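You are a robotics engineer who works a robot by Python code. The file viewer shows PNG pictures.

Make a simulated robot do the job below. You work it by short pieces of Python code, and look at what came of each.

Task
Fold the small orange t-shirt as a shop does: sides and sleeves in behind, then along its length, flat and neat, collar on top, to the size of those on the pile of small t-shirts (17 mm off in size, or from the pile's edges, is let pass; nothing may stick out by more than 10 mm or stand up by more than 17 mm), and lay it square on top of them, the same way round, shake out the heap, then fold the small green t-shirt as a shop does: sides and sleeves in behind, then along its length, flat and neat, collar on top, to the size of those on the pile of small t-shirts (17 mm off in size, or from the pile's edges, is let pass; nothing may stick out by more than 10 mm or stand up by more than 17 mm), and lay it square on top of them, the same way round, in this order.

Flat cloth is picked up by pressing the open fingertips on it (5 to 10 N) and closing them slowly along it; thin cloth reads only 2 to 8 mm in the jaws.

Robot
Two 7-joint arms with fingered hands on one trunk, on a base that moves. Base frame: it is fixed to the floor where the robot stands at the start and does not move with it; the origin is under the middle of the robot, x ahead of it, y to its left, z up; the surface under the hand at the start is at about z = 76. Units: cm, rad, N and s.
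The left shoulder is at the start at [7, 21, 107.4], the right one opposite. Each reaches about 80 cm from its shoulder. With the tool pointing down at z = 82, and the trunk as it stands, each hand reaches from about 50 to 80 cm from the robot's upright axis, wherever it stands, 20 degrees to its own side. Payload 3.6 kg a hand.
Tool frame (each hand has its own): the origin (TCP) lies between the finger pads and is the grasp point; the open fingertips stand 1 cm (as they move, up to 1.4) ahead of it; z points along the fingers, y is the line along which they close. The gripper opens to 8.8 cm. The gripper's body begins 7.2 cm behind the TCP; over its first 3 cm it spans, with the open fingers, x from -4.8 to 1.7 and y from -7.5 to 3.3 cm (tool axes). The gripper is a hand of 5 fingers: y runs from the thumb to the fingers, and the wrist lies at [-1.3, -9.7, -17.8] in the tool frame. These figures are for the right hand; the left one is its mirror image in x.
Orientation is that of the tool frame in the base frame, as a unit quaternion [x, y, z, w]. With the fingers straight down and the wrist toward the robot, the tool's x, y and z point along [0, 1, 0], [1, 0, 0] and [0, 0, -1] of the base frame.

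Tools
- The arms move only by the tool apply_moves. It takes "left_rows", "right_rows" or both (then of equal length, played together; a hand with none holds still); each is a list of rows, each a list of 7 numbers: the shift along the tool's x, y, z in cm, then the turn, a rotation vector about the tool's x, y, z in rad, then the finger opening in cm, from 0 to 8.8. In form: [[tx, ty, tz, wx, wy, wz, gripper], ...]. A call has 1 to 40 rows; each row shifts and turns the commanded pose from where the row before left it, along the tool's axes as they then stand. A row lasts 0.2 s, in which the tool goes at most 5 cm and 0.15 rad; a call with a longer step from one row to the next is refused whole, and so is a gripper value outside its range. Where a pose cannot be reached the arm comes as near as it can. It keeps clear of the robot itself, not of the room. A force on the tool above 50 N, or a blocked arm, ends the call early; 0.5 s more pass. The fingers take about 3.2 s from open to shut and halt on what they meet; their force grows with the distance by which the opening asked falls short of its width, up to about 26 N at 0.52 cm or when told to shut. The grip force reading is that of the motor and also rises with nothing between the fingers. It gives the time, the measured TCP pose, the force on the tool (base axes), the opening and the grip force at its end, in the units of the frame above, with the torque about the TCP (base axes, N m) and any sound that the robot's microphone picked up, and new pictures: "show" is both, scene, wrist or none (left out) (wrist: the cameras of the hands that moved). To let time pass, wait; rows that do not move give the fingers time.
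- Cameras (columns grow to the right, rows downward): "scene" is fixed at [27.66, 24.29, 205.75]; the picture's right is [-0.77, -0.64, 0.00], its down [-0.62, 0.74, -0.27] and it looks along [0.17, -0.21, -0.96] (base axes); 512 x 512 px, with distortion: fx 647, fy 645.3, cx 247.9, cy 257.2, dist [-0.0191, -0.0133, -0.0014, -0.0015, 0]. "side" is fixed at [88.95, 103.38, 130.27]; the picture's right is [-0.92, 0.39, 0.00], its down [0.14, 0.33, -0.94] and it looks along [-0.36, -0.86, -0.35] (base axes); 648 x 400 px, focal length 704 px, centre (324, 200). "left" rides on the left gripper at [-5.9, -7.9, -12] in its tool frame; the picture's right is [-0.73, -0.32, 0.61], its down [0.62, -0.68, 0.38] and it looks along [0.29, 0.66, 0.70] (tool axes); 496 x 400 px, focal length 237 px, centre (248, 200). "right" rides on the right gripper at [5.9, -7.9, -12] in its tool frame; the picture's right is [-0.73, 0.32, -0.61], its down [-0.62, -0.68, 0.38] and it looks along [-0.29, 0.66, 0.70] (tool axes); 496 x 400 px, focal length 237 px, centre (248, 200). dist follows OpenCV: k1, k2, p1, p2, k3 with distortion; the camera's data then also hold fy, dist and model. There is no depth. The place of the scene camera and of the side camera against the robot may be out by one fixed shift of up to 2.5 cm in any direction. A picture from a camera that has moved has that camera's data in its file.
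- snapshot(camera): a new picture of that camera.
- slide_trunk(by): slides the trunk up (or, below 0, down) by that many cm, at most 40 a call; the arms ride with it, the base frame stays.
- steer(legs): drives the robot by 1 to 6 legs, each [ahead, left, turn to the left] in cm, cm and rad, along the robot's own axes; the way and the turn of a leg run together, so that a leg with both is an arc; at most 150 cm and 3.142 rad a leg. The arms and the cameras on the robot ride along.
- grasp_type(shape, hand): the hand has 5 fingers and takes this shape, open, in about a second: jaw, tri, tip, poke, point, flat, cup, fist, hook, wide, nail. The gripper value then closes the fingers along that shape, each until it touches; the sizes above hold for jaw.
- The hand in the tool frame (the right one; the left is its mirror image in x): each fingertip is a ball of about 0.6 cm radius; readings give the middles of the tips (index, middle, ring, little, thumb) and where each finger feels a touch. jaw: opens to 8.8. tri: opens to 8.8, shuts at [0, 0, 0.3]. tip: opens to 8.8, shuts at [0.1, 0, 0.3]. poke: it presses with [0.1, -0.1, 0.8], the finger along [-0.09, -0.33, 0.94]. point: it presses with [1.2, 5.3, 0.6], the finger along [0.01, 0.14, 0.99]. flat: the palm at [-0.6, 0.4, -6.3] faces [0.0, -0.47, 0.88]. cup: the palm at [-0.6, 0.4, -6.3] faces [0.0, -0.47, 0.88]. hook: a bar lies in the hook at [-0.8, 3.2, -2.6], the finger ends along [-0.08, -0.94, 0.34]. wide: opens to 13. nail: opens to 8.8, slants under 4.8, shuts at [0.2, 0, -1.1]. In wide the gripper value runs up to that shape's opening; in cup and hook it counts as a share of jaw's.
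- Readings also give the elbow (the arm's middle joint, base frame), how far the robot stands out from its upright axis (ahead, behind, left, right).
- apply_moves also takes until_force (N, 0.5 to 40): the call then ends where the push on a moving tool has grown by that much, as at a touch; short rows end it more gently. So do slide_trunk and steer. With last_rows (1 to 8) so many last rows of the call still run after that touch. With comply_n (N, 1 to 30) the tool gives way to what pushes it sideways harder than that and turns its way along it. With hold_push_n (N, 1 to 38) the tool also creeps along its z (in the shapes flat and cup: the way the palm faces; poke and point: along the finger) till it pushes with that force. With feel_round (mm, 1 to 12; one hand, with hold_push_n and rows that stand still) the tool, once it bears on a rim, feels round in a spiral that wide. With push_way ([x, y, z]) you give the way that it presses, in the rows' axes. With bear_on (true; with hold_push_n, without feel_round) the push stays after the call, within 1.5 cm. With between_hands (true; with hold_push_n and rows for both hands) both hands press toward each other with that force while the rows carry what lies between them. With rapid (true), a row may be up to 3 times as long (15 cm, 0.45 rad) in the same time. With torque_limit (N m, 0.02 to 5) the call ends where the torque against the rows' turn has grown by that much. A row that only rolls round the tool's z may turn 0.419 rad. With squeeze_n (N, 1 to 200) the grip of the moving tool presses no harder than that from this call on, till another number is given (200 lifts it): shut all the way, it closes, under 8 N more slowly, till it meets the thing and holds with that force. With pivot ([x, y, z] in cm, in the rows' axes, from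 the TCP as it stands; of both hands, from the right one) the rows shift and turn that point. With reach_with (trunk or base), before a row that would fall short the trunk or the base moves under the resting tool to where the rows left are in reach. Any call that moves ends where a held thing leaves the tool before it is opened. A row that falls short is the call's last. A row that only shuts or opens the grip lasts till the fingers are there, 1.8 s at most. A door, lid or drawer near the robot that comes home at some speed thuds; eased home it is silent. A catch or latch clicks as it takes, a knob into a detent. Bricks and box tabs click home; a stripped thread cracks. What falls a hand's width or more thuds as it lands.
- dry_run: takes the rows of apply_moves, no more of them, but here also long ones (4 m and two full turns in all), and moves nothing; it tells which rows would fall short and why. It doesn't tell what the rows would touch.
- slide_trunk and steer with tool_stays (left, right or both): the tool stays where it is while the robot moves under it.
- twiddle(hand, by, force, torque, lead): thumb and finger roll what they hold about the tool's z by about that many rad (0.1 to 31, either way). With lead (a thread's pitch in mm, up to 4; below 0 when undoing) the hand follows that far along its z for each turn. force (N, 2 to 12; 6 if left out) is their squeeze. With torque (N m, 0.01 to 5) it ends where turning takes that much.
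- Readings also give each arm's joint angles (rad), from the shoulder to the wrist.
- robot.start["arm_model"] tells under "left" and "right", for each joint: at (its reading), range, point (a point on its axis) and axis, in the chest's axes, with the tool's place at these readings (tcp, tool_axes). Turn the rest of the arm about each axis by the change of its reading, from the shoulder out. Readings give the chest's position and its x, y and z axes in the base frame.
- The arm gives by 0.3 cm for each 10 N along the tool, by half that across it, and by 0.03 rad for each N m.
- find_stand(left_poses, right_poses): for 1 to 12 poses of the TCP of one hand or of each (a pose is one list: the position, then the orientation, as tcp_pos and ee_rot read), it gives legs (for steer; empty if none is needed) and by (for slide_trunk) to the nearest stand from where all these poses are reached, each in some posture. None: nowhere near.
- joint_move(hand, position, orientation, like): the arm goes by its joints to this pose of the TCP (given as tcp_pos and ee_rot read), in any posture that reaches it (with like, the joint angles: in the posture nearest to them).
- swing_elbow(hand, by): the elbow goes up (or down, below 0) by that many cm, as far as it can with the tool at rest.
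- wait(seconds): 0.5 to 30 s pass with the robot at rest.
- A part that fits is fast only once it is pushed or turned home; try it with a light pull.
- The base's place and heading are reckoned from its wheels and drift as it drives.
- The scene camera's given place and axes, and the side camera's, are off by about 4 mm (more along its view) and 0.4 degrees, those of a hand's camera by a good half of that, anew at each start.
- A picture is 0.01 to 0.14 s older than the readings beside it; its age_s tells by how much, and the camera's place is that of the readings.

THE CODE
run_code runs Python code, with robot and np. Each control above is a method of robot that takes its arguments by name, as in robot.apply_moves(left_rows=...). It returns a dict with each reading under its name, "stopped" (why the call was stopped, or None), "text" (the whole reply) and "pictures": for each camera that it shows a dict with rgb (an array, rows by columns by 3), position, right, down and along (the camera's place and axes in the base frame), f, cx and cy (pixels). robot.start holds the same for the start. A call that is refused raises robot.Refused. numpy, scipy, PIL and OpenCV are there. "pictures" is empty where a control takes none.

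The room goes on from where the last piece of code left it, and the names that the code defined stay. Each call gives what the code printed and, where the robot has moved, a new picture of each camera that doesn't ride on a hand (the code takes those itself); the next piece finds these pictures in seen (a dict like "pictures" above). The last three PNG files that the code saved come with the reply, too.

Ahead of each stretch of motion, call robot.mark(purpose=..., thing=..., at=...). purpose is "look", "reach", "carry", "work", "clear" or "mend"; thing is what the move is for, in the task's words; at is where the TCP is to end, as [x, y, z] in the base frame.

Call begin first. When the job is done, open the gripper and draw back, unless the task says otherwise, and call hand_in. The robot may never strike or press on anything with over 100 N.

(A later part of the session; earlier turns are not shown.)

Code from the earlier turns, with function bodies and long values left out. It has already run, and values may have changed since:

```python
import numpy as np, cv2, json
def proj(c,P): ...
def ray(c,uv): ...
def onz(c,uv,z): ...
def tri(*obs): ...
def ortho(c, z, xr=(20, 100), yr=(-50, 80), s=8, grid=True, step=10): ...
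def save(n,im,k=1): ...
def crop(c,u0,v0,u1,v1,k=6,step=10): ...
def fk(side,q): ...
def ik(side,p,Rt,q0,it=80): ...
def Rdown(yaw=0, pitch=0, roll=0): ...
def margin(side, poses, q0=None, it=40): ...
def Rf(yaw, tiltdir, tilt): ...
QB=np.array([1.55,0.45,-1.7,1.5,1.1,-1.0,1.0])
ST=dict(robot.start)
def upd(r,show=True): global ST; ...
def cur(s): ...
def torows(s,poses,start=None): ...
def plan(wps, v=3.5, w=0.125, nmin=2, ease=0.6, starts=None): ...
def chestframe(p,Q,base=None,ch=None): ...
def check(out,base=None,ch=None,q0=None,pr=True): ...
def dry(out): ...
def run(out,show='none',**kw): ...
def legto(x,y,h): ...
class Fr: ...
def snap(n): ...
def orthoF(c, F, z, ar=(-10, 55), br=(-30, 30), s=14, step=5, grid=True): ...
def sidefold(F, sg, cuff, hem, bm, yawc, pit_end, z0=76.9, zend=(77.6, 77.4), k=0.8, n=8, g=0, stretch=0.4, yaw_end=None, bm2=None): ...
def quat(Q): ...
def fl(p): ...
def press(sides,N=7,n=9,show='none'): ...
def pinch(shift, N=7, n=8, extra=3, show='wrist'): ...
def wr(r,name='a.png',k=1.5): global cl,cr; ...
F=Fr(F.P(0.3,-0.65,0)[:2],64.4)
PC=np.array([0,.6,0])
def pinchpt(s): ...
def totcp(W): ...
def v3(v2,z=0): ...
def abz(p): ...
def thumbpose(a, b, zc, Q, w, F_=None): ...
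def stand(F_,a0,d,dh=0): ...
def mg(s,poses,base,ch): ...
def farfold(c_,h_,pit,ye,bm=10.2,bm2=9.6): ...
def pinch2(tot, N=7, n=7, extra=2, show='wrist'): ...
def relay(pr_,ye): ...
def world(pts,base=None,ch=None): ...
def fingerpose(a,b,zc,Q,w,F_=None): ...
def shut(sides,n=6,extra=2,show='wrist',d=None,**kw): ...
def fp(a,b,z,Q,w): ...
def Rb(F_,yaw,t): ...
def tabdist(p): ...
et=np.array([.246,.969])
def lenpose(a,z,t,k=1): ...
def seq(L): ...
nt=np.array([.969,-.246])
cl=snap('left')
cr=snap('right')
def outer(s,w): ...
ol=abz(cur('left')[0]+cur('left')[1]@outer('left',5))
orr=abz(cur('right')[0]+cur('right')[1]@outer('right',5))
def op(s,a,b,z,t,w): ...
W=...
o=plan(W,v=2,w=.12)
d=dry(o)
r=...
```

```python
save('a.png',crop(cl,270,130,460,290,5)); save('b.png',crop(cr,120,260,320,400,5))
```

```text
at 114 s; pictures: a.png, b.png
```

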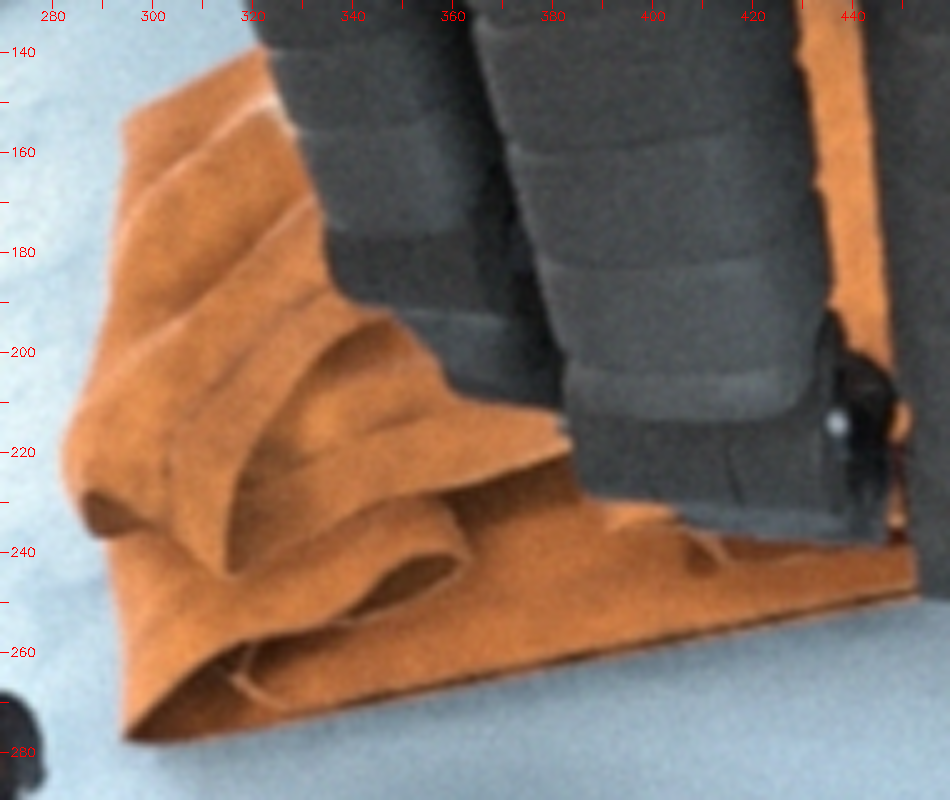

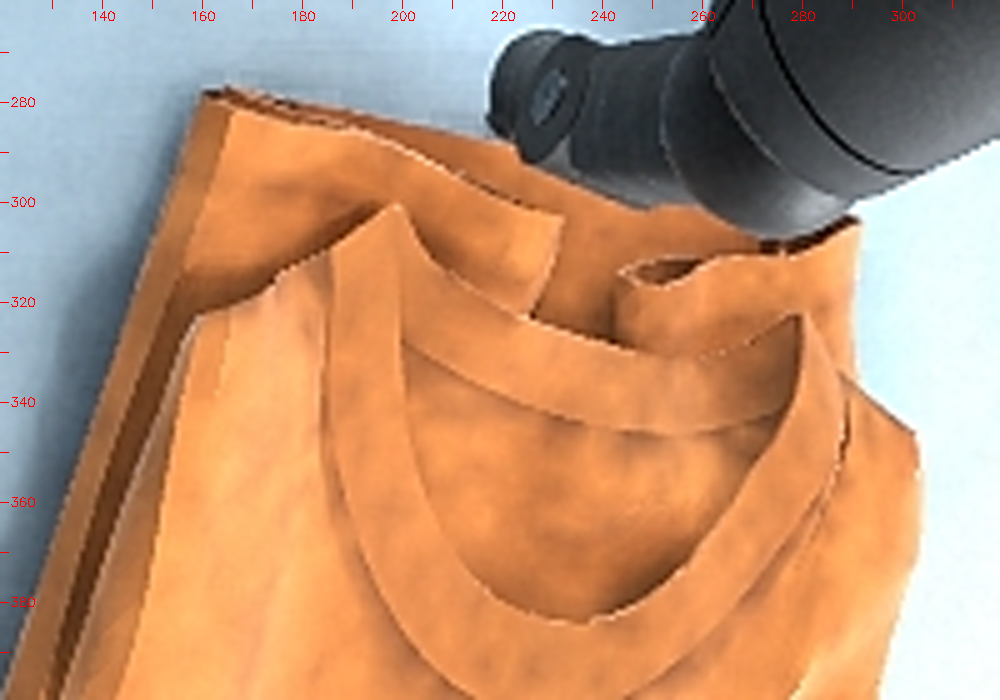

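```python
for nm,(u,v) in {'farneck':((315,244.5),(280,322)),'farshoulder':((286,230),(302.5,345.5)),'hemfar':((294,277.5),(291.5,303)),'farflaptip':((363,242),(243.5,314)),'nearflaptip':((391,235),(232,303)),'frontneck':((344,193.5),(238,384))}.items():
    p,e=tri((cl,u),(cr,v)); print(nm,abz(p),np.array(e))
for nm,v,zs in (('nearneck',(199,300),(77.3,77.8)),('nearshoulder',(159,323),(77.5,78)),('hemnear',(160,278),(76,76.5))):
    print(nm,[abz(onz(cr,v,z)) for z in zs])
```

```text
farneck [43.61  6.05 78.03] [0.08 0.08]
farshoulder [41.83  8.59 79.31] [0.09 0.09]
hemfar [45.62  9.02 76.49] [0.03 0.03]
farflaptip [43.66  2.08 76.67] [0.02 0.02]
nearflaptip [44.63 -0.31 77.76] [0.02 0.02]
frontneck [37.63  2.55 77.62] [0.12 0.12]
nearneck [array([44.39, -3.65, 77.3 ]), array([44.45, -3.9 , 77.8 ])]
nearshoulder [array([42.22, -6.74, 77.5 ]), array([42.33, -6.92, 78.  ])]
hemnear [array([45.53, -7.36, 76.  ]), array([45.56, -7.51, 76.5 ])]
at 114 s; pictures: none, as the robot has not moved
```

```python
w=2.6
QRs=F.R(18,10); QLs=F.R(-18,-14)
pR=thumbpose(39.9,-8.0,77.85,QRs,w); pL=fingerpose(38.8,10.2,78.5,QLs,w)
print(abz(pR),abz(pL))
W={'right':[(pR+[0,0,4],QRs,w),(pR,QRs,w)],'left':[(pL+[0,0,4],QLs,w),(pL,QLs,w)]}
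o=plan(W,v=2.5,w=.13); check(o); d=dry(o)
```

```text
[40.46 -6.26 78.43] [39.35  8.52 79.25]
right 12 min margin 0.30 at 11 end q [ 1.81  0.26 -1.98  1.96  0.76 -1.12  1.72]
left 12 min margin 0.31 at 0 end q [ 1.69  0.24 -1.85  1.05  1.6  -1.07  0.53]
every row is in reach
left fingertips at the last pose, as now bent (base frame): [[83.4, 35.3, 78.5], [84.4, 36.3, 78.5], [85.4, 37.3, 78.8], [86.6, 37.9, 79.7], [80.9, 38.6, 79.5]]
right fingertips at the last pose, as now bent (base frame): [[71.7, 44.7, 78.4], [71.5, 43.3, 78.4], [71.3, 41.9, 78.7], [71.1, 40.6, 79.8], [67.5, 44.7, 77.7]]
at 114 s; pictures: scene, side
```

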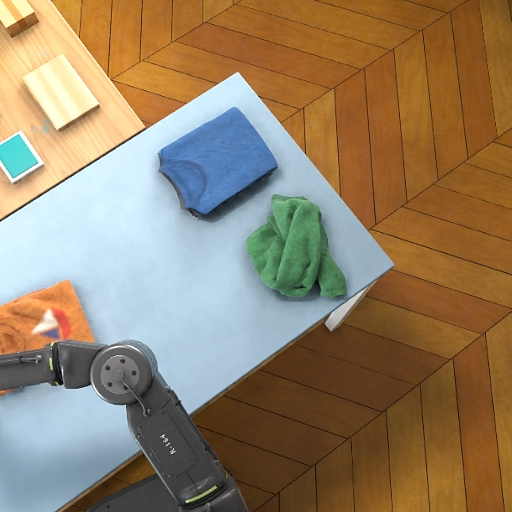

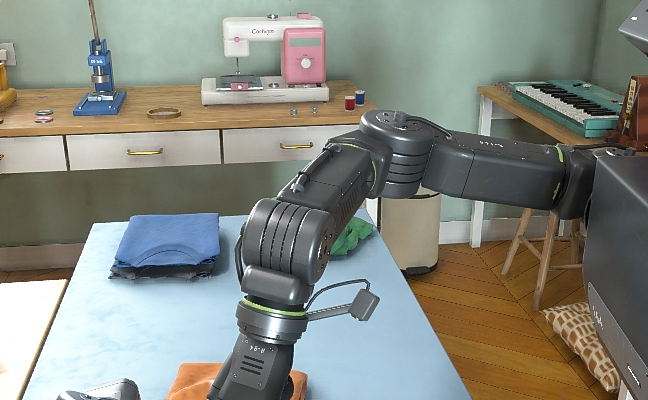

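```python
def handsph(s,p,Q,w):
    L=[]
    for x in (0.5,-1,-2.4,-3.7):
        for y,z in ((w/2+.6,.2),(w/2+1.8,-2),(w/2+2.2,-4.5),(2.4,-7.5),(1.2,-9.5)): L.append((x,y,z,.9))
    for y,z,r in ((-w/2-.6,.2,.7),(-w/2-1.8,-2,.8),(-w/2-3,-4.5,1),(-5,-8,1.8)): L.append((0,y,z,r))
    for x in (-2.7,-.2):
        for y,z in ((-1,-9.5),(-3,-11),(-5,-12.5)): L.append((x,y,z,2.2))
    L+=[(-1.3,-7,-14.5,3.6),(-1.3,-9.7,-17.8,5),(5.9,-8.4,-12.7,2.3),(3.5,-9,-14,1.2)]
    L=np.array(L,float)
    if s=='left': L[:,0]*=-1
    return p+L[:,:3]@Q.T,L[:,3]
def gap(o):
    g=[]
    for a,b in zip(o['left'],o['right']):
        A,ra=handsph('left',*a);B,rb=handsph('right',*b)
        g.append((np.linalg.norm(A[:,None]-B[None],axis=2)-ra[:,None]-rb[None]).min())
    return np.array(g)
print('now',gap({s:[cur(s)+(3,)] for s in ('left','right')}),gap(o))
if gap(o).min()>0.8:
    robot.mark(purpose='mend',thing='small orange t-shirt, draw the top half over the hem',at=fl(pR))
    r=run(o,show='wrist'); wr(r)
```

```text
now [4.16] [3.72 3.1  2.35 1.9  1.78 2.05 2.77 3.97 5.48 6.26 6.25 6.23]
t=117.1 stopped=None base=[22.02, 60.71, -0.448] chest=[22.63, 60.18, 99.54]
  left [82.29, 36.98, 79.25] F [0.0, -0.2, 0.3] w 2.68 gf 0.1 q [ 1.61  0.29 -1.66  1.1   1.43 -1.17  0.55]
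  right [69.53, 44.43, 78.41] F [0.5, 0.2, 0.2] w 2.65 gf 0.0 q [ 1.7   0.29 -1.87  1.97  0.72 -1.21  1.64]
at 117 s; pictures: scene, side, a.png
```

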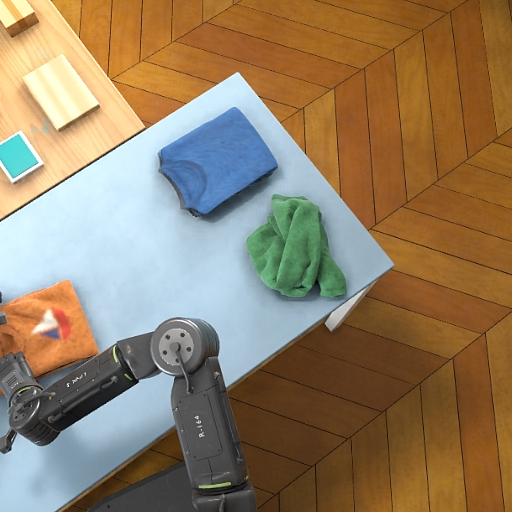

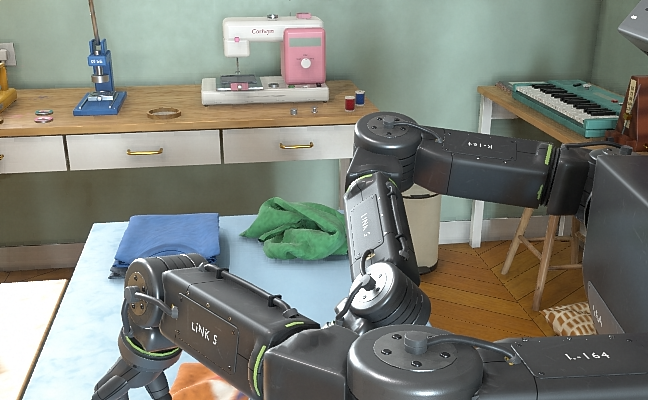

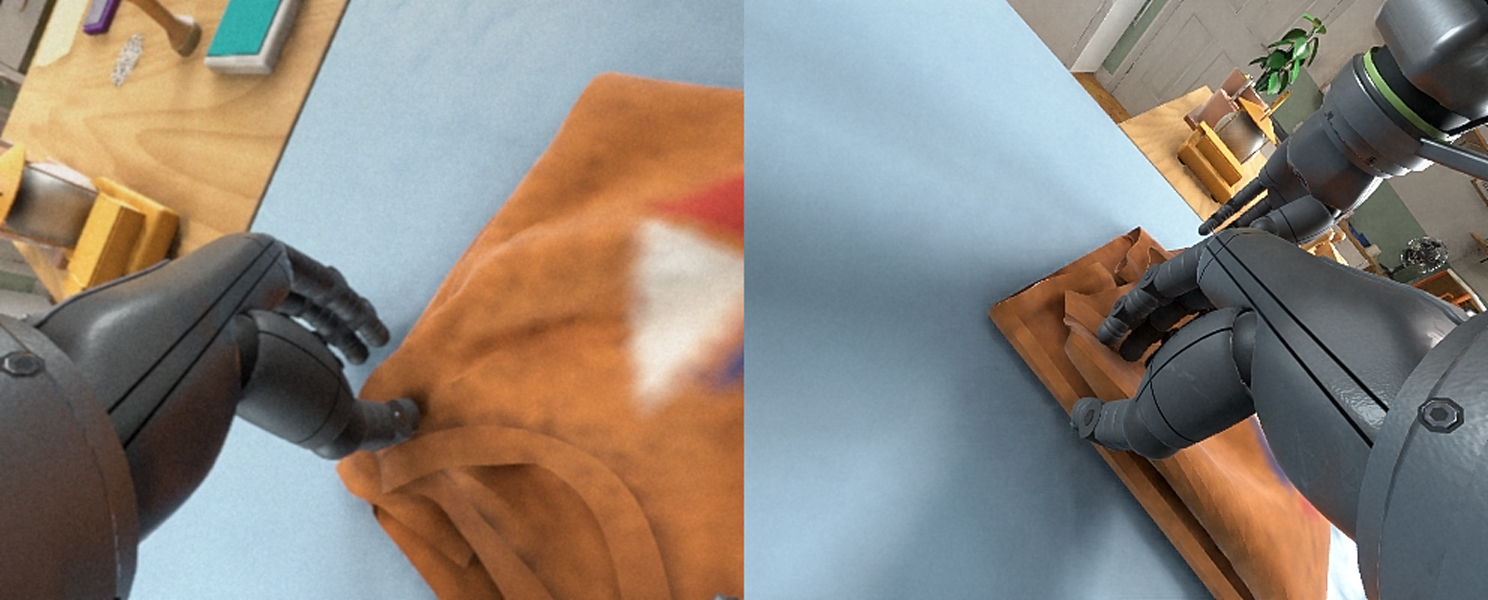

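```python
r=shut(['left','right'],n=6,d={'left':v3(-F.b*1.0,-.1),'right':v3(F.b*0,-.35)}); wr(r); print(ST['left_fingertips'],ST['right_fingertips'])
print(abz(pinchpt('left')),abz(pinchpt('right')))
```

```text
t=119.6 stopped=None base=[22.02, 60.71, -0.448] chest=[22.63, 60.17, 99.54]
  left [81.45, 37.4, 79.14] F [-0.6, -0.5, 0.0] w 0.47 gf 26.2 q [ 1.61  0.32 -1.66  1.17  1.41 -1.17  0.59]
  right [69.54, 44.42, 78.02] F [0.7, -0.4, 1.0] w 0.42 gf 26.3 q [ 1.69  0.28 -1.87  1.96  0.71 -1.2   1.64]
[[-0.42, 0.89, 0.33], [0.83, 0.65, 0.16], [2.24, 0.34, -0.01], [3.61, 0.52, -1.0], [-0.04, 0.05, -0.07]] [[0.51, 1.05, 0.39], [-1.0, 0.9, 0.29], [-2.44, 0.38, -0.05], [-3.53, 0.61, -0.97], [0.06, -0.11, -0.09]]
[39.07  8.08 79.  ] [40.62 -5.68 78.12]
at 120 s; pictures: scene, side, a.png
```

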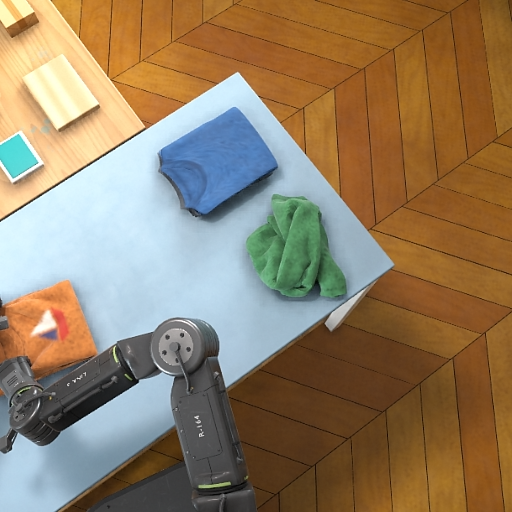

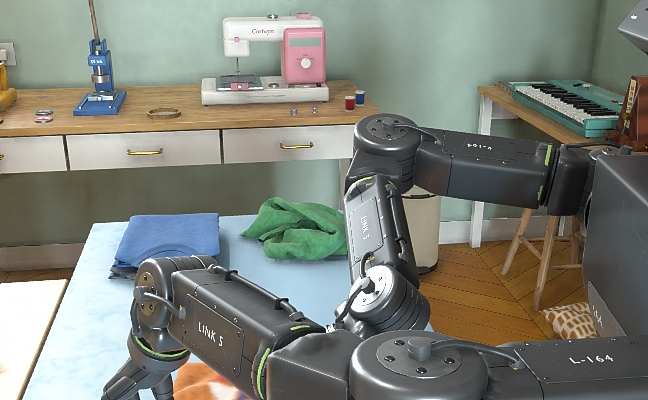

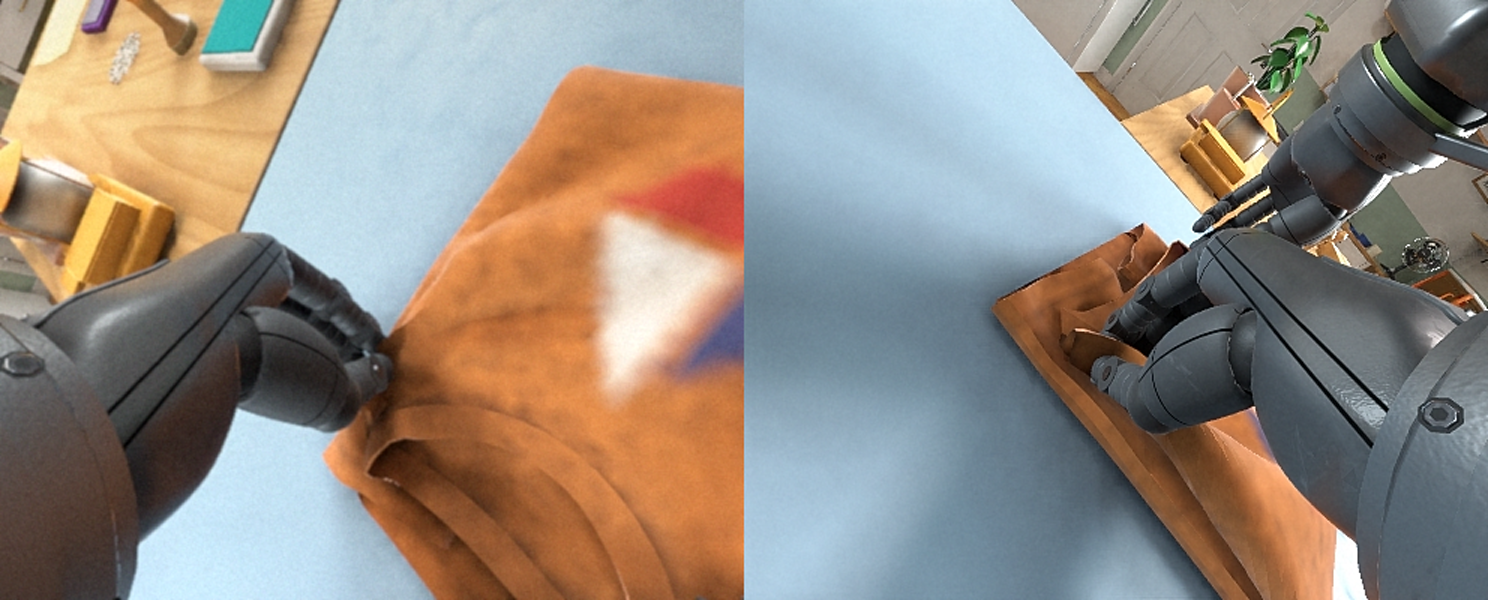

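```python
a_l,a_r=abz(pinchpt('left')),abz(pinchpt('right'))
W={'left':[(F.P(a_l[0],8.1,82.5),QLs,0),(F.P(a_l[0]+2.6,8.2,82.5),QLs,0),(F.P(a_l[0]+3.3,8.2,79.2),QLs,0)],
   'right':[(F.P(a_r[0],-6.0,82),QRs,0),(F.P(a_r[0]+1.9,-6.6,82),QRs,0),(F.P(a_r[0]+2.5,-6.6,78.7),QRs,0)]}
o=plan(totcp(W),v=1.3); check(o); r=run(o,show='wrist'); wr(r)
save('b.png',orthoF(snap('scene'),F,77.0,(15,50),(-12,14),26,2)); save('c.png',np.hstack([orthoF(cl,F,78.0,(22,50),(-12,14),22,2),orthoF(cr,F,76.5,(22,50),(-12,14),22,2)]))
```

```text
left 10 min margin 0.30 at 0 end q [ 1.71  0.35 -1.85  1.17  1.58 -1.06  0.54]
right 10 min margin 0.28 at 0 end q [ 1.84  0.16 -2.    1.92  0.79 -1.12  1.78]
t=127.0 stopped=None base=[22.02, 60.71, -0.448] chest=[22.64, 60.2, 99.54]
  left [82.95, 40.37, 79.36] F [-1.8, -0.1, -0.2] w 0.44 gf 25.7 q [ 1.6   0.4  -1.63  1.22  1.41 -1.18  0.55]
  right [69.8, 47.12, 78.64] F [1.5, 0.0, 0.5] w 0.34 gf 25.8 q [ 1.74  0.19 -1.9   1.93  0.75 -1.21  1.7 ]
at 128 s; pictures: scene, side, a.png, b.png, c.png
```

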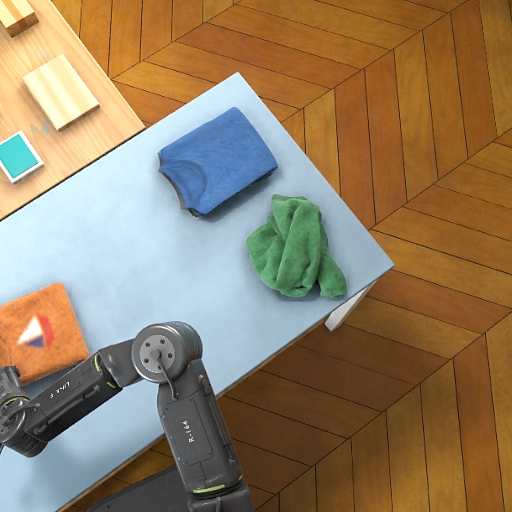

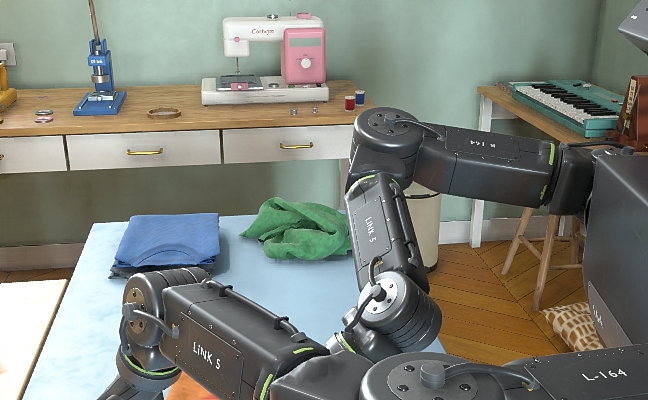

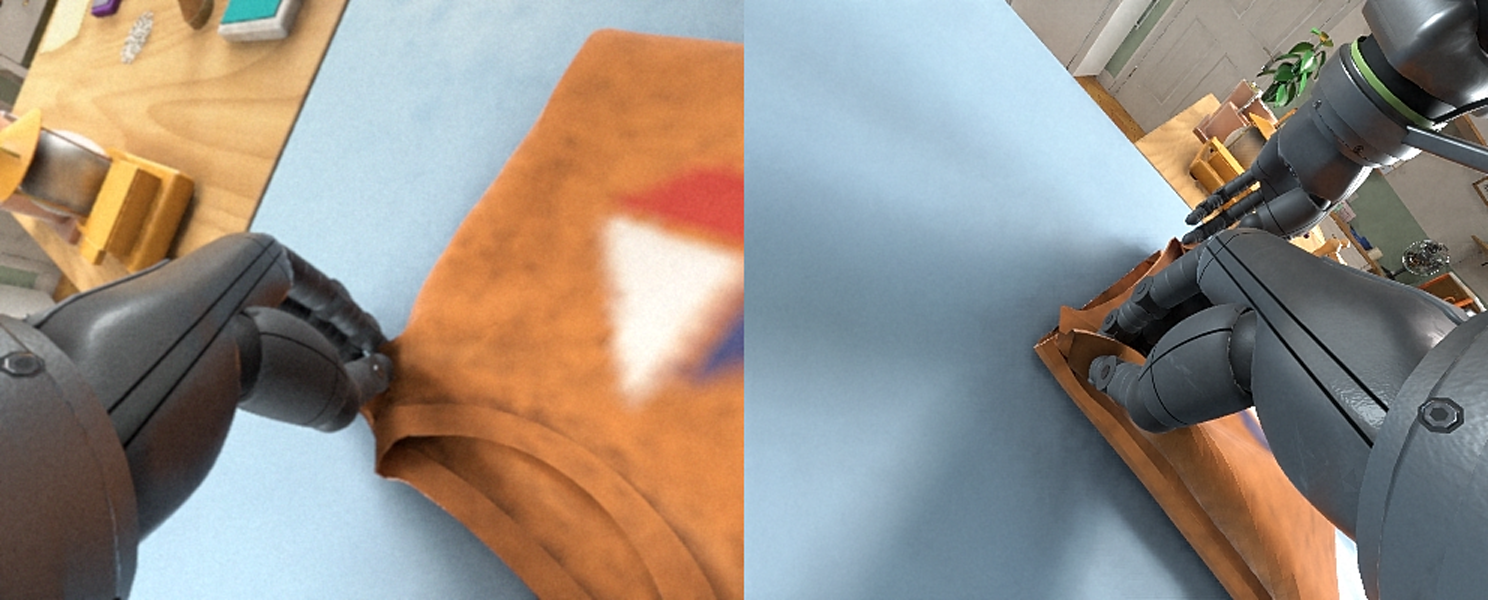

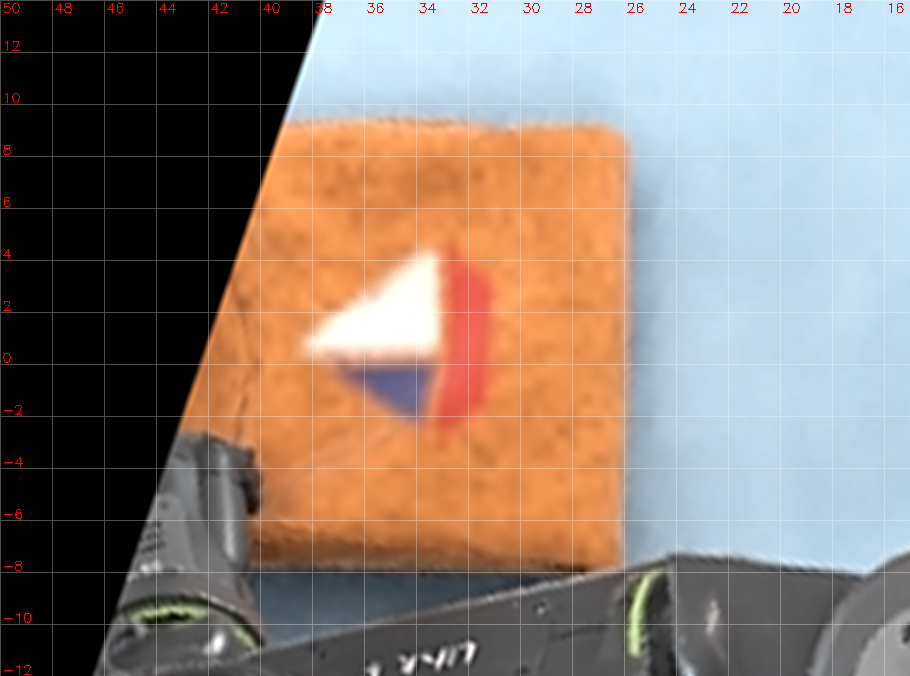

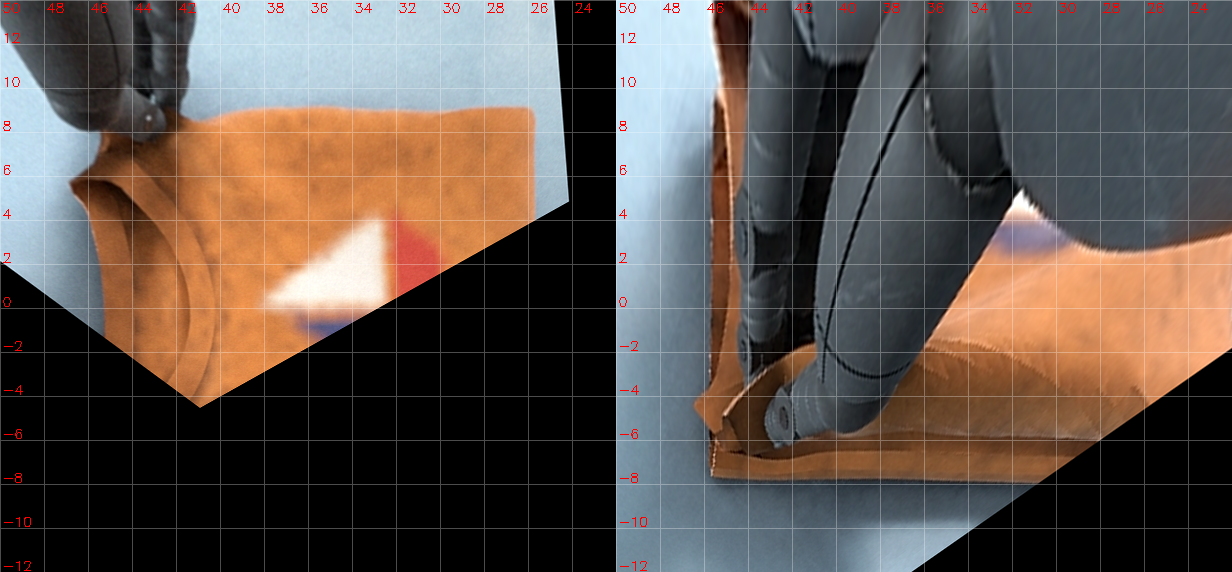

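```python
FP=Fr((66.5,-25.6),74.2)   # a=0 at the pile's fold end, a grows toward its collar
def standT(s,dist,hd):
    p=np.array([26.6,-21.8])+et*s-nt*dist; return [p[0],p[1],np.radians(hd)]
def mg2(s,poses,base,ch,yaw0):
    q=QB
    p,Q=chestframe(*poses[0],base,ch)
    q=ik(s,p,Rdown(yaw0),q,20)[0]
    return margin(s,[chestframe(p,Q,base,ch) for p,Q in poses],q,40)[0]
best=[]
for far in ('left','right'):
  for hd in ((-35,-25,-15) if far=='left' else (-15,-5,5)):
    for s in (-10,0,10,20,30):
      for ch in (100,107):
        B=standT(s,23.5+abs(hd+14.3)*.08,hd); m={}
        for sd,yaw in (('left',-65),('right',65)):
            b=6.3 if sd==far else -6.3; Q=Rb(FP,yaw,-22)
            m[sd]=mg2(sd,[(FP.P(17,b,100),Q),(FP.P(8,b,91),Q),(FP.P(1.5,b,81),Q),(FP.P(-3,b,81),Q)],B,ch,yaw/2)
        best.append((min(m['left'].min(),m['right'].min()),far,hd,s,ch,m))
best.sort(key=lambda x:-x[0])
for b in best[:8]: print(b)
for b in [x for x in best if x[1]=='left'][:4]: print(b)
```

```text
(np.float64(0.12696992039414495), 'right', -5, 10, 107, {'left': array([0.22, 0.32, 0.28, 0.13]), 'right': array([0.39, 0.44, 0.43, 0.37])})
(np.float64(0.09879737203979444), 'right', 5, 0, 107, {'left': array([0.13, 0.28, 0.23, 0.1 ]), 'right': array([0.18, 0.56, 0.58, 0.53])})
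(np.float64(-0.4456152927466075), 'right', -5, 10, 100, {'left': array([0.12, 0.25, 0.28, 0.14]), 'right': array([-0.45,  0.38,  0.41,  0.36])})
(np.float64(-0.9999872534577403), 'right', -15, 20, 107, {'left': array([0.25, 0.32, 0.26, 0.06]), 'right': array([-0.33,  0.27, -0.63, -1.  ])})
(np.float64(-1.0728723907073858), 'left', -25, 10, 107, {'left': array([ 0.1 ,  0.23,  0.21, -1.07]), 'right': array([0.3 , 0.56, 0.58, 0.51])})
(np.float64(-1.0737837369176606), 'right', -15, 20, 100, {'left': array([0.16, 0.26, 0.26, 0.07]), 'right': array([-1.07,  0.22,  0.19,  0.09])})
(np.float64(-1.4750997359259634), 'right', 5, 0, 100, {'left': array([-1.48,  0.19,  0.24,  0.11]), 'right': array([-0.83,  0.49,  0.55,  0.49])})
(np.float64(-1.7388396271370874), 'left', -15, 0, 107, {'left': array([-1.74,  0.17, -0.31, -0.94]), 'right': array([0.3 , 0.61, 0.76, 0.75])})
(np.float64(-1.0728723907073858), 'left', -25, 10, 107, {'left': array([ 0.1 ,  0.23,  0.21, -1.07]), 'right': array([0.3 , 0.56, 0.58, 0.51])})
(np.float64(-1.7388396271370874), 'left', -15, 0, 107, {'left': array([-1.74,  0.17, -0.31, -0.94]), 'right': array([0.3 , 0.61, 0.76, 0.75])})
(np.float64(-1.8810620778695992), 'left', -35, 20, 100, {'left': array([-0.48,  0.13, -0.4 , -1.88]), 'right': array([0.17, 0.35, 0.34, 0.28])})
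(np.float64(-2.257042929934542), 'left', -35, 20, 107, {'left': array([ 0.14,  0.23, -0.61, -2.26]), 'right': array([0.23, 0.4 , 0.36, 0.29])})
at 128 s; pictures: none, as the robot has not moved
```

```python
for hd,s,dist,ch in ((-25,10,25.5,107),(-25,6,25.5,107),(-20,6,25,107),(-25,10,25.5,103),(-25,10,25.5,99.5),(-25,6,25.5,99.5)):
    B=standT(s,dist,hd); m={}
    for sd,yaw,b,pit in (('left',-48,7.2,-20),('right',52,-7.2,20)):
        Q=FP.R(yaw,pit); m[sd]=mg2(sd,[(FP.P(18,b,100),Q),(FP.P(8,b,91),Q),(FP.P(1.5,b,81),Q),(FP.P(-1.5,b*1.25,81),Q)],B,ch,yaw/2)
    print(hd,s,dist,ch,m)
QLc=F.R(-48,-27); QRc=F.R(52,27); wc=4.2
dL=np.array([np.cos(np.radians(F.h-48)),np.sin(np.radians(F.h-48))]); dR=np.array([np.cos(np.radians(F.h+52)),np.sin(np.radians(F.h+52))])
cL=F.P(25.9,8.6,0)[:2]; cR=F.P(25.8,-7.6,0)[:2]
def digit(s,outer_is_thumb,w): return np.array([0,-(w/2+.6),.25]) if outer_is_thumb else np.array([0,w/2+.6,.33])
pLc=v3(cL+dL*1.2,76.75)-QLc@digit('left',False,wc); pRc=v3(cR-dR*1.2,76.75)-QRc@digit('right',True,wc)
(pl,Ql),(pr,Qr)=cur('left'),cur('right')
W={'left':[(pl+v3(F.b*1.3,.5),Ql,2.4),(pl+v3(F.b*2.0,3.5),Ql,3.0),(pLc+[0,0,5.5],QLc,wc)],
   'right':[(pr+v3(-F.b*.8,.5),Qr,2.4),(pr+v3(-F.b*1.5,3.8),Qr,3.0),(pRc+[0,0,5.5],QRc,wc)]}
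o=plan(W,v=2.5,w=.12); check(o); print(gap(o).min()); d=dry(o)
if 'every row is in reach' in d['text'] and gap(o).min()>.8:
    robot.mark(purpose='reach',thing='folded orange t-shirt, corners of its folded end',at=fl(pRc))
    r=run(o,show='wrist'); wr(r)
    save('b.png',orthoF(snap('scene'),F,77.0,(15,50),(-12,14),26,2)); save('c.png',np.hstack([orthoF(cl,F,77.3,(22,50),(-12,14),22,2),orthoF(cr,F,77.3,(22,50),(-12,14),22,2)]))
```

```text
-25 10 25.5 107 {'left': array([-2.63, -1.22, -2.44, -4.61]), 'right': array([0.33, 0.63, 0.78, 0.89])}
-25 6 25.5 107 {'left': array([-2.92, -0.76, -1.64, -4.84]), 'right': array([0.2 , 0.53, 0.68, 0.8 ])}
-20 6 25 107 {'left': array([-2.39, -1.68, -2.72, -4.77]), 'right': array([0.34, 0.67, 0.82, 0.84])}
-25 10 25.5 103 {'left': array([-3.7 , -1.48, -2.25, -4.34]), 'right': array([0.31, 0.63, 0.8 , 0.83])}
-25 10 25.5 99.5 {'left': array([-7.79, -2.48, -2.33, -4.7 ]), 'right': array([0.29, 0.63, 0.81, 0.79])}
-25 6 25.5 99.5 {'left': array([-8.25, -1.85, -1.4 , -5.19]), 'right': array([0.16, 0.52, 0.71, 0.82])}
left 15 min margin -2.72 at 14 end q [ 1.7  -0.34 -2.    0.25  2.1  -1.36 -0.27]
right 15 min margin 0.27 at 0 end q [ 1.61  1.06 -1.78  2.17  0.95 -0.36  0.6 ]
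6.130297503475409
left hand would fall short: row 13, 14, 15 (row 13: joint 6 at its end (1 is at the shoulder); short by 3.0 cm and 0.07 rad; no clear posture reaches the last pose from here; it does with the base 10.0 cm ahead and 0.0 to the left; it does with the tool turned by [-0.262, -0.419, -0.175] rad about the base axes; with reach_with the robot looks for a place from which the rows are in reach)
left fingertips at the last pose, as now bent (base frame): [[75.9, 25.1, 83.0], [77.4, 26.0, 83.5], [78.7, 26.4, 83.7], [80.1, 26.1, 84.5], [76.3, 25.6, 83.8]]
right fingertips at the last pose, as now bent (base frame): [[63.6, 33.3, 83.8], [64.2, 32.0, 83.8], [64.3, 30.3, 83.9], [64.4, 29.1, 84.8], [62.7
at 128 s; pictures: scene, side
```

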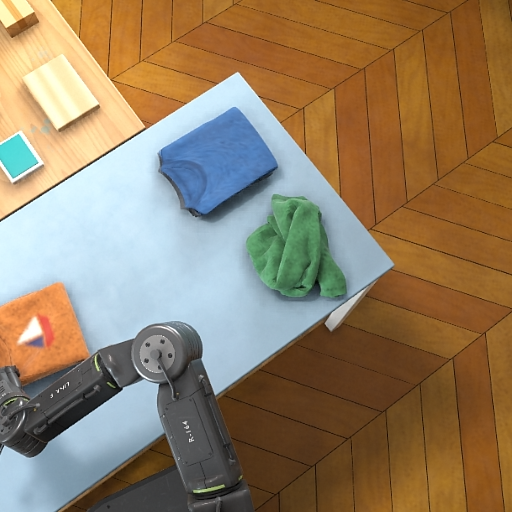

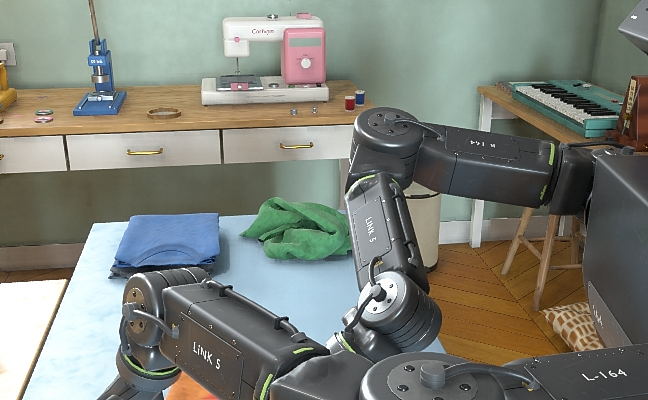

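```python
res=[]
for hd in (-12,-5,2):
  for s in (4,9,14):
    for ch in (99.5,107):
      B=standT(s,23.8+abs(hd+14.3)*.09,hd); m={}
      for sd,yaw,b,pit in (('left',-72,-6.2,-20),('right',68,6.0,22)):
        Q=FP.R(yaw,pit); m[sd]=mg2(sd,[(FP.P(18,b,100),Q),(FP.P(8,b,91),Q),(FP.P(1.5,b,81),Q),(FP.P(-1.5,b,81),Q)],B,ch,yaw/2)
      res.append((round(min(m['left'].min(),m['right'].min()),2),hd,s,ch,m))
res.sort(key=lambda x:-x[0])
for x in res[:7]: print(x)
QLc=F.R(-72,-25); QRc=F.R(68,25); wc=4.2
pLc=F.P(24.4,-5.3,76.75)-QLc@digit('left',False,wc); pRc=F.P(24.3,5.7,76.75)-QRc@digit('right',True,wc)
print(abz(pLc),abz(pRc))
W={'left':[(pl+v3(F.b*1.3,.5),Ql,2.4),(pl+v3(F.b*2.0,3.5),Ql,3.0),(F.P(44,6,86),F.R(-35,-15),3.5),(F.P(38,-5,86),F.R(-65,-20),wc),(pLc+[0,0,5.5],QLc,wc)],
   'right':[(pr+v3(-F.b*.8,.5),Qr,2.4),(pr+v3(-F.b*1.5,3.8),Qr,3.0),(F.P(29,-7,85),F.R(40,18),3.5),(F.P(24,5,84.5),F.R(64,24),wc),(pRc+[0,0,5.5],QRc,wc)]}
o=plan(W,v=3.2,w=.13); check(o); print(gap(o)); d=dry(o)
```

```text
(np.float64(0.13), -12, 14, 107, {'left': array([0.13, 0.25, 0.3 , 0.19]), 'right': array([0.39, 0.47, 0.44, 0.4 ])})
(np.float64(0.06), -5, 9, 107, {'left': array([0.06, 0.2 , 0.2 , 0.07]), 'right': array([0.5 , 0.56, 0.55, 0.5 ])})
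(np.float64(-0.36), -12, 14, 99.5, {'left': array([0.02, 0.15, 0.24, 0.2 ]), 'right': array([-0.36,  0.41,  0.42,  0.38])})
(np.float64(-0.43), -5, 4, 107, {'left': array([0.04, 0.2 , 0.29, 0.27]), 'right': array([-0.43,  0.6 ,  0.61,  0.56])})
(np.float64(-0.6), -12, 9, 107, {'left': array([0.12, 0.25, 0.33, 0.31]), 'right': array([-0.6 ,  0.52,  0.51,  0.46])})
(np.float64(-1.43), -12, 9, 99.5, {'left': array([-0.44,  0.16,  0.27,  0.26]), 'right': array([-1.43,  0.45,  0.48,  0.44])})
(np.float64(-2.01), -12, 4, 107, {'left': array([0.1 , 0.25, 0.34, 0.33]), 'right': array([-2.01,  0.44,  0.54,  0.53])})
[26.59 -6.01 78.19] [26.47  6.58 78.12]
left 20 min margin 0.27 at 19 end q [ 1.91  0.01 -1.93  1.26  2.04 -1.15 -0.13]
right 20 min margin 0.27 at 0 end q [ 1.21  0.64 -1.09  1.32  1.93 -0.89 -0.81]
[ 6.1   6.23  6.53  6.99  7.51  8.2   8.64  8.54  9.29 10.53 12.07 12.98  9.25  6.94  7.73  7.33  6.79  6.13  4.18  1.88]
every row is in reach
left fingertips at the last pose, as now bent (base frame): [[63.0, 31.2, 83.0], [64.7, 31.5, 83.4], [66.1, 31.3, 83.6], [67.3, 30.5, 84.4], [63.6, 31.6, 83.7]]
right fingertips at the last pose, as now bent (base frame): [[75.4, 27.5, 83.8], [76.4, 26.3, 83.7], [77.0, 24.8, 83.8], [77.4, 23.6, 84.8], [74.8, 26.3, 83.6]]
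at 128 s; pictures: scene, side
```

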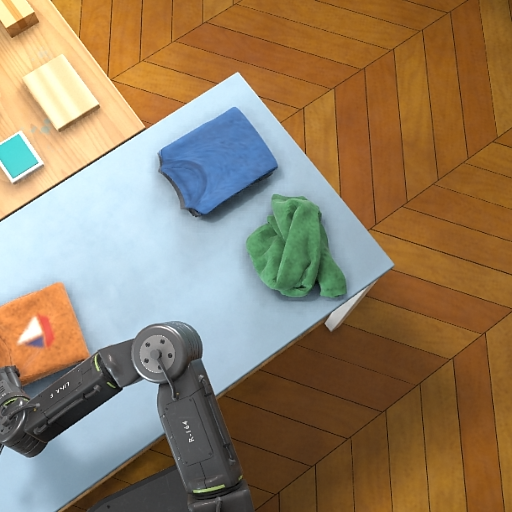

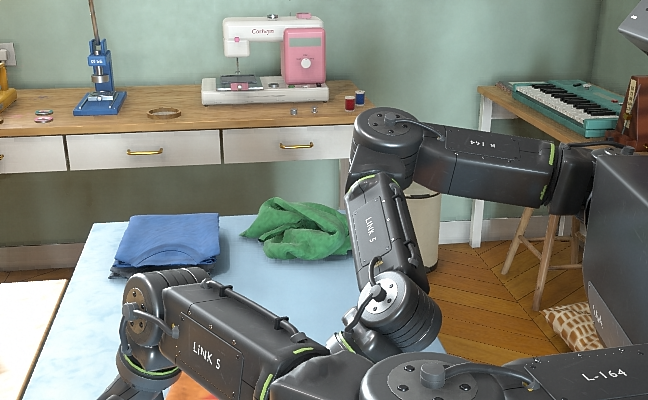

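```python
B=standT(13,24,-12)
for yl,pl_,yr,pr_ in ((-72,-25,68,25),(-72,-18,76,25),(-80,-20,76,25),(-80,-20,80,20),(-60,-18,76,25),(-20,20,68,25),(0,22,68,25),(-10,20,60,22)):
    QL_,QR_=F.R(yl,pl_),F.R(yr,pr_)
    g=gap({'left':[(F.P(27.3,-6.0,77.6)-QL_@PC,QL_,w) for w in (0.8,4.2)],'right':[(F.P(27.3,6.7,77.6)-QR_@PC,QR_,w) for w in (0.8,4.2)]})
    m={sd:mg2(sd,[(FP.P(18,b,100),Q),(FP.P(8,b,91),Q),(FP.P(1.5,b,81),Q),(FP.P(-1.5,b,81),Q)],B,108,yw/2) for sd,b,Q,yw in (('left',-6.5,FP.R(yl,pl_),yl),('right',6.2,FP.R(yr,pr_),yr))}
    m2=mg2('left',[(F.P(27.3,-6.0,77.6),QL_),(F.P(30,-6.0,92),QL_)],ST['robot x, y, heading'],99.5,yl/2)
    print(yl,pl_,yr,pr_,g,m,m2)
```

```text
-72 -25 68 25 [2.76 2.76] {'left': array([0.11, 0.21, 0.25, 0.13]), 'right': array([0.39, 0.5 , 0.45, 0.4 ])} [0.3  0.19]
-72 -18 76 25 [4.33 4.33] {'left': array([0.17, 0.28, 0.35, 0.28]), 'right': array([-0.83,  0.32, -0.33, -0.36])} [0.36 0.26]
-80 -20 76 25 [4.46 4.46] {'left': array([0.12, 0.24, 0.3 , 0.22]), 'right': array([-0.83,  0.32, -0.33, -0.36])} [0.34 0.23]
-80 -20 80 20 [4.84 4.84] {'left': array([0.12, 0.24, 0.3 , 0.22]), 'right': array([-2.03, -0.39, -1.02, -1.01])} [0.34 0.23]
-60 -18 76 25 [4.38 4.38] {'left': array([0.2 , 0.31, 0.38, 0.31]), 'right': array([-0.83,  0.32, -0.33, -0.36])} [0.37 0.28]
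-20 20 68 25 [7.13 6.27] {'left': array([0.5 , 0.42, 0.41, 0.39]), 'right': array([0.39, 0.5 , 0.45, 0.4 ])} [0.23 0.33]
0 22 68 25 [7.17 6.87] {'left': array([0.28, 0.22, 0.18, 0.18]), 'right': array([0.39, 0.5 , 0.45, 0.4 ])} [0.13 0.24]
-10 20 60 22 [5.13 4.95] {'left': array([0.38, 0.31, 0.28, 0.27]), 'right': array([0.46, 0.65, 0.64, 0.58])} [0.18 0.28]
at 128 s; pictures: none, as the robot has not moved
```

```python
QLc=F.R(-66,-20); QRc=F.R(68,25); wc=4.2
pLc=F.P(24.4,-4.9,76.75)-QLc@digit('left',False,wc); pRc=F.P(24.3,5.6,76.75)-QRc@digit('right',True,wc)
W={'left':[(pl+v3(F.b*1.3,.5),Ql,2.4),(pl+v3(F.b*2.0,3.5),Ql,3.0),(F.P(44,6,86),F.R(-35,-15),3.5),(F.P(38,-5,86),F.R(-60,-18),wc),(pLc+[0,0,4.5],QLc,wc)],
   'right':[(pr+v3(-F.b*.8,.5),Qr,2.4),(pr+v3(-F.b*1.5,3.8),Qr,3.0),(F.P(29,-7,85),F.R(40,18),3.5),(F.P(24,5,84.5),F.R(64,24),wc),(pRc+[0,0,4.5],QRc,wc)]}
o=plan(W,v=3.2,w=.13); check(o); print(gap(o).min()); d=dry(o)
if 'every row is in reach' in d['text'] and gap(o).min()>2:
    robot.mark(purpose='reach',thing='folded orange t-shirt, corners of its folded end',at=fl(pRc))
    r=run(o,show='wrist'); wr(r)
    save('b.png',orthoF(snap('scene'),F,77.0,(15,50),(-12,14),26,2)); save('c.png',np.hstack([orthoF(cl,F,77.3,(22,50),(-12,14),22,2),orthoF(cr,F,77.3,(22,50),(-12,14),22,2)]))
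```

```text
left 20 min margin 0.30 at 8 end q [ 1.84  0.09 -1.86  1.36  1.89 -1.08  0.05]
right 20 min margin 0.27 at 0 end q [ 1.19  0.64 -1.08  1.32  1.93 -0.87 -0.83]
2.501906740201539
every row is in reach
left fingertips at the last pose, as now bent (base frame): [[63.1, 31.1, 81.8], [64.9, 31.5, 82.2], [66.3, 31.5, 82.4], [67.5, 30.9, 83.3], [63.8, 31.5, 82.5]]
right fingertips at the last pose, as now bent (base frame): [[75.3, 27.5, 82.8], [76.3, 26.4, 82.7], [76.9, 24.9, 82.8], [77.3, 23.7, 83.8], [74.7, 26.4, 82.6]]
t=133.8 stopped=None base=[22.02, 60.71, -0.448] chest=[22.58, 60.07, 99.46]
  left [63.97, 31.76, 82.5] F [-0.3, 1.2, -1.4] w 4.06 gf 0.0 q [ 1.77  0.13 -1.74  1.4   1.76 -1.18  0.1 ]
  right [74.94, 26.32, 82.71] F [0.2, 0.9, 0.6] w 4.11 gf 0.1 q [ 1.48  0.7  -1.57  1.36  2.33 -0.65 -0.97]
at 134 s; pictures: scene, side, a.png, b.png, c.png
```

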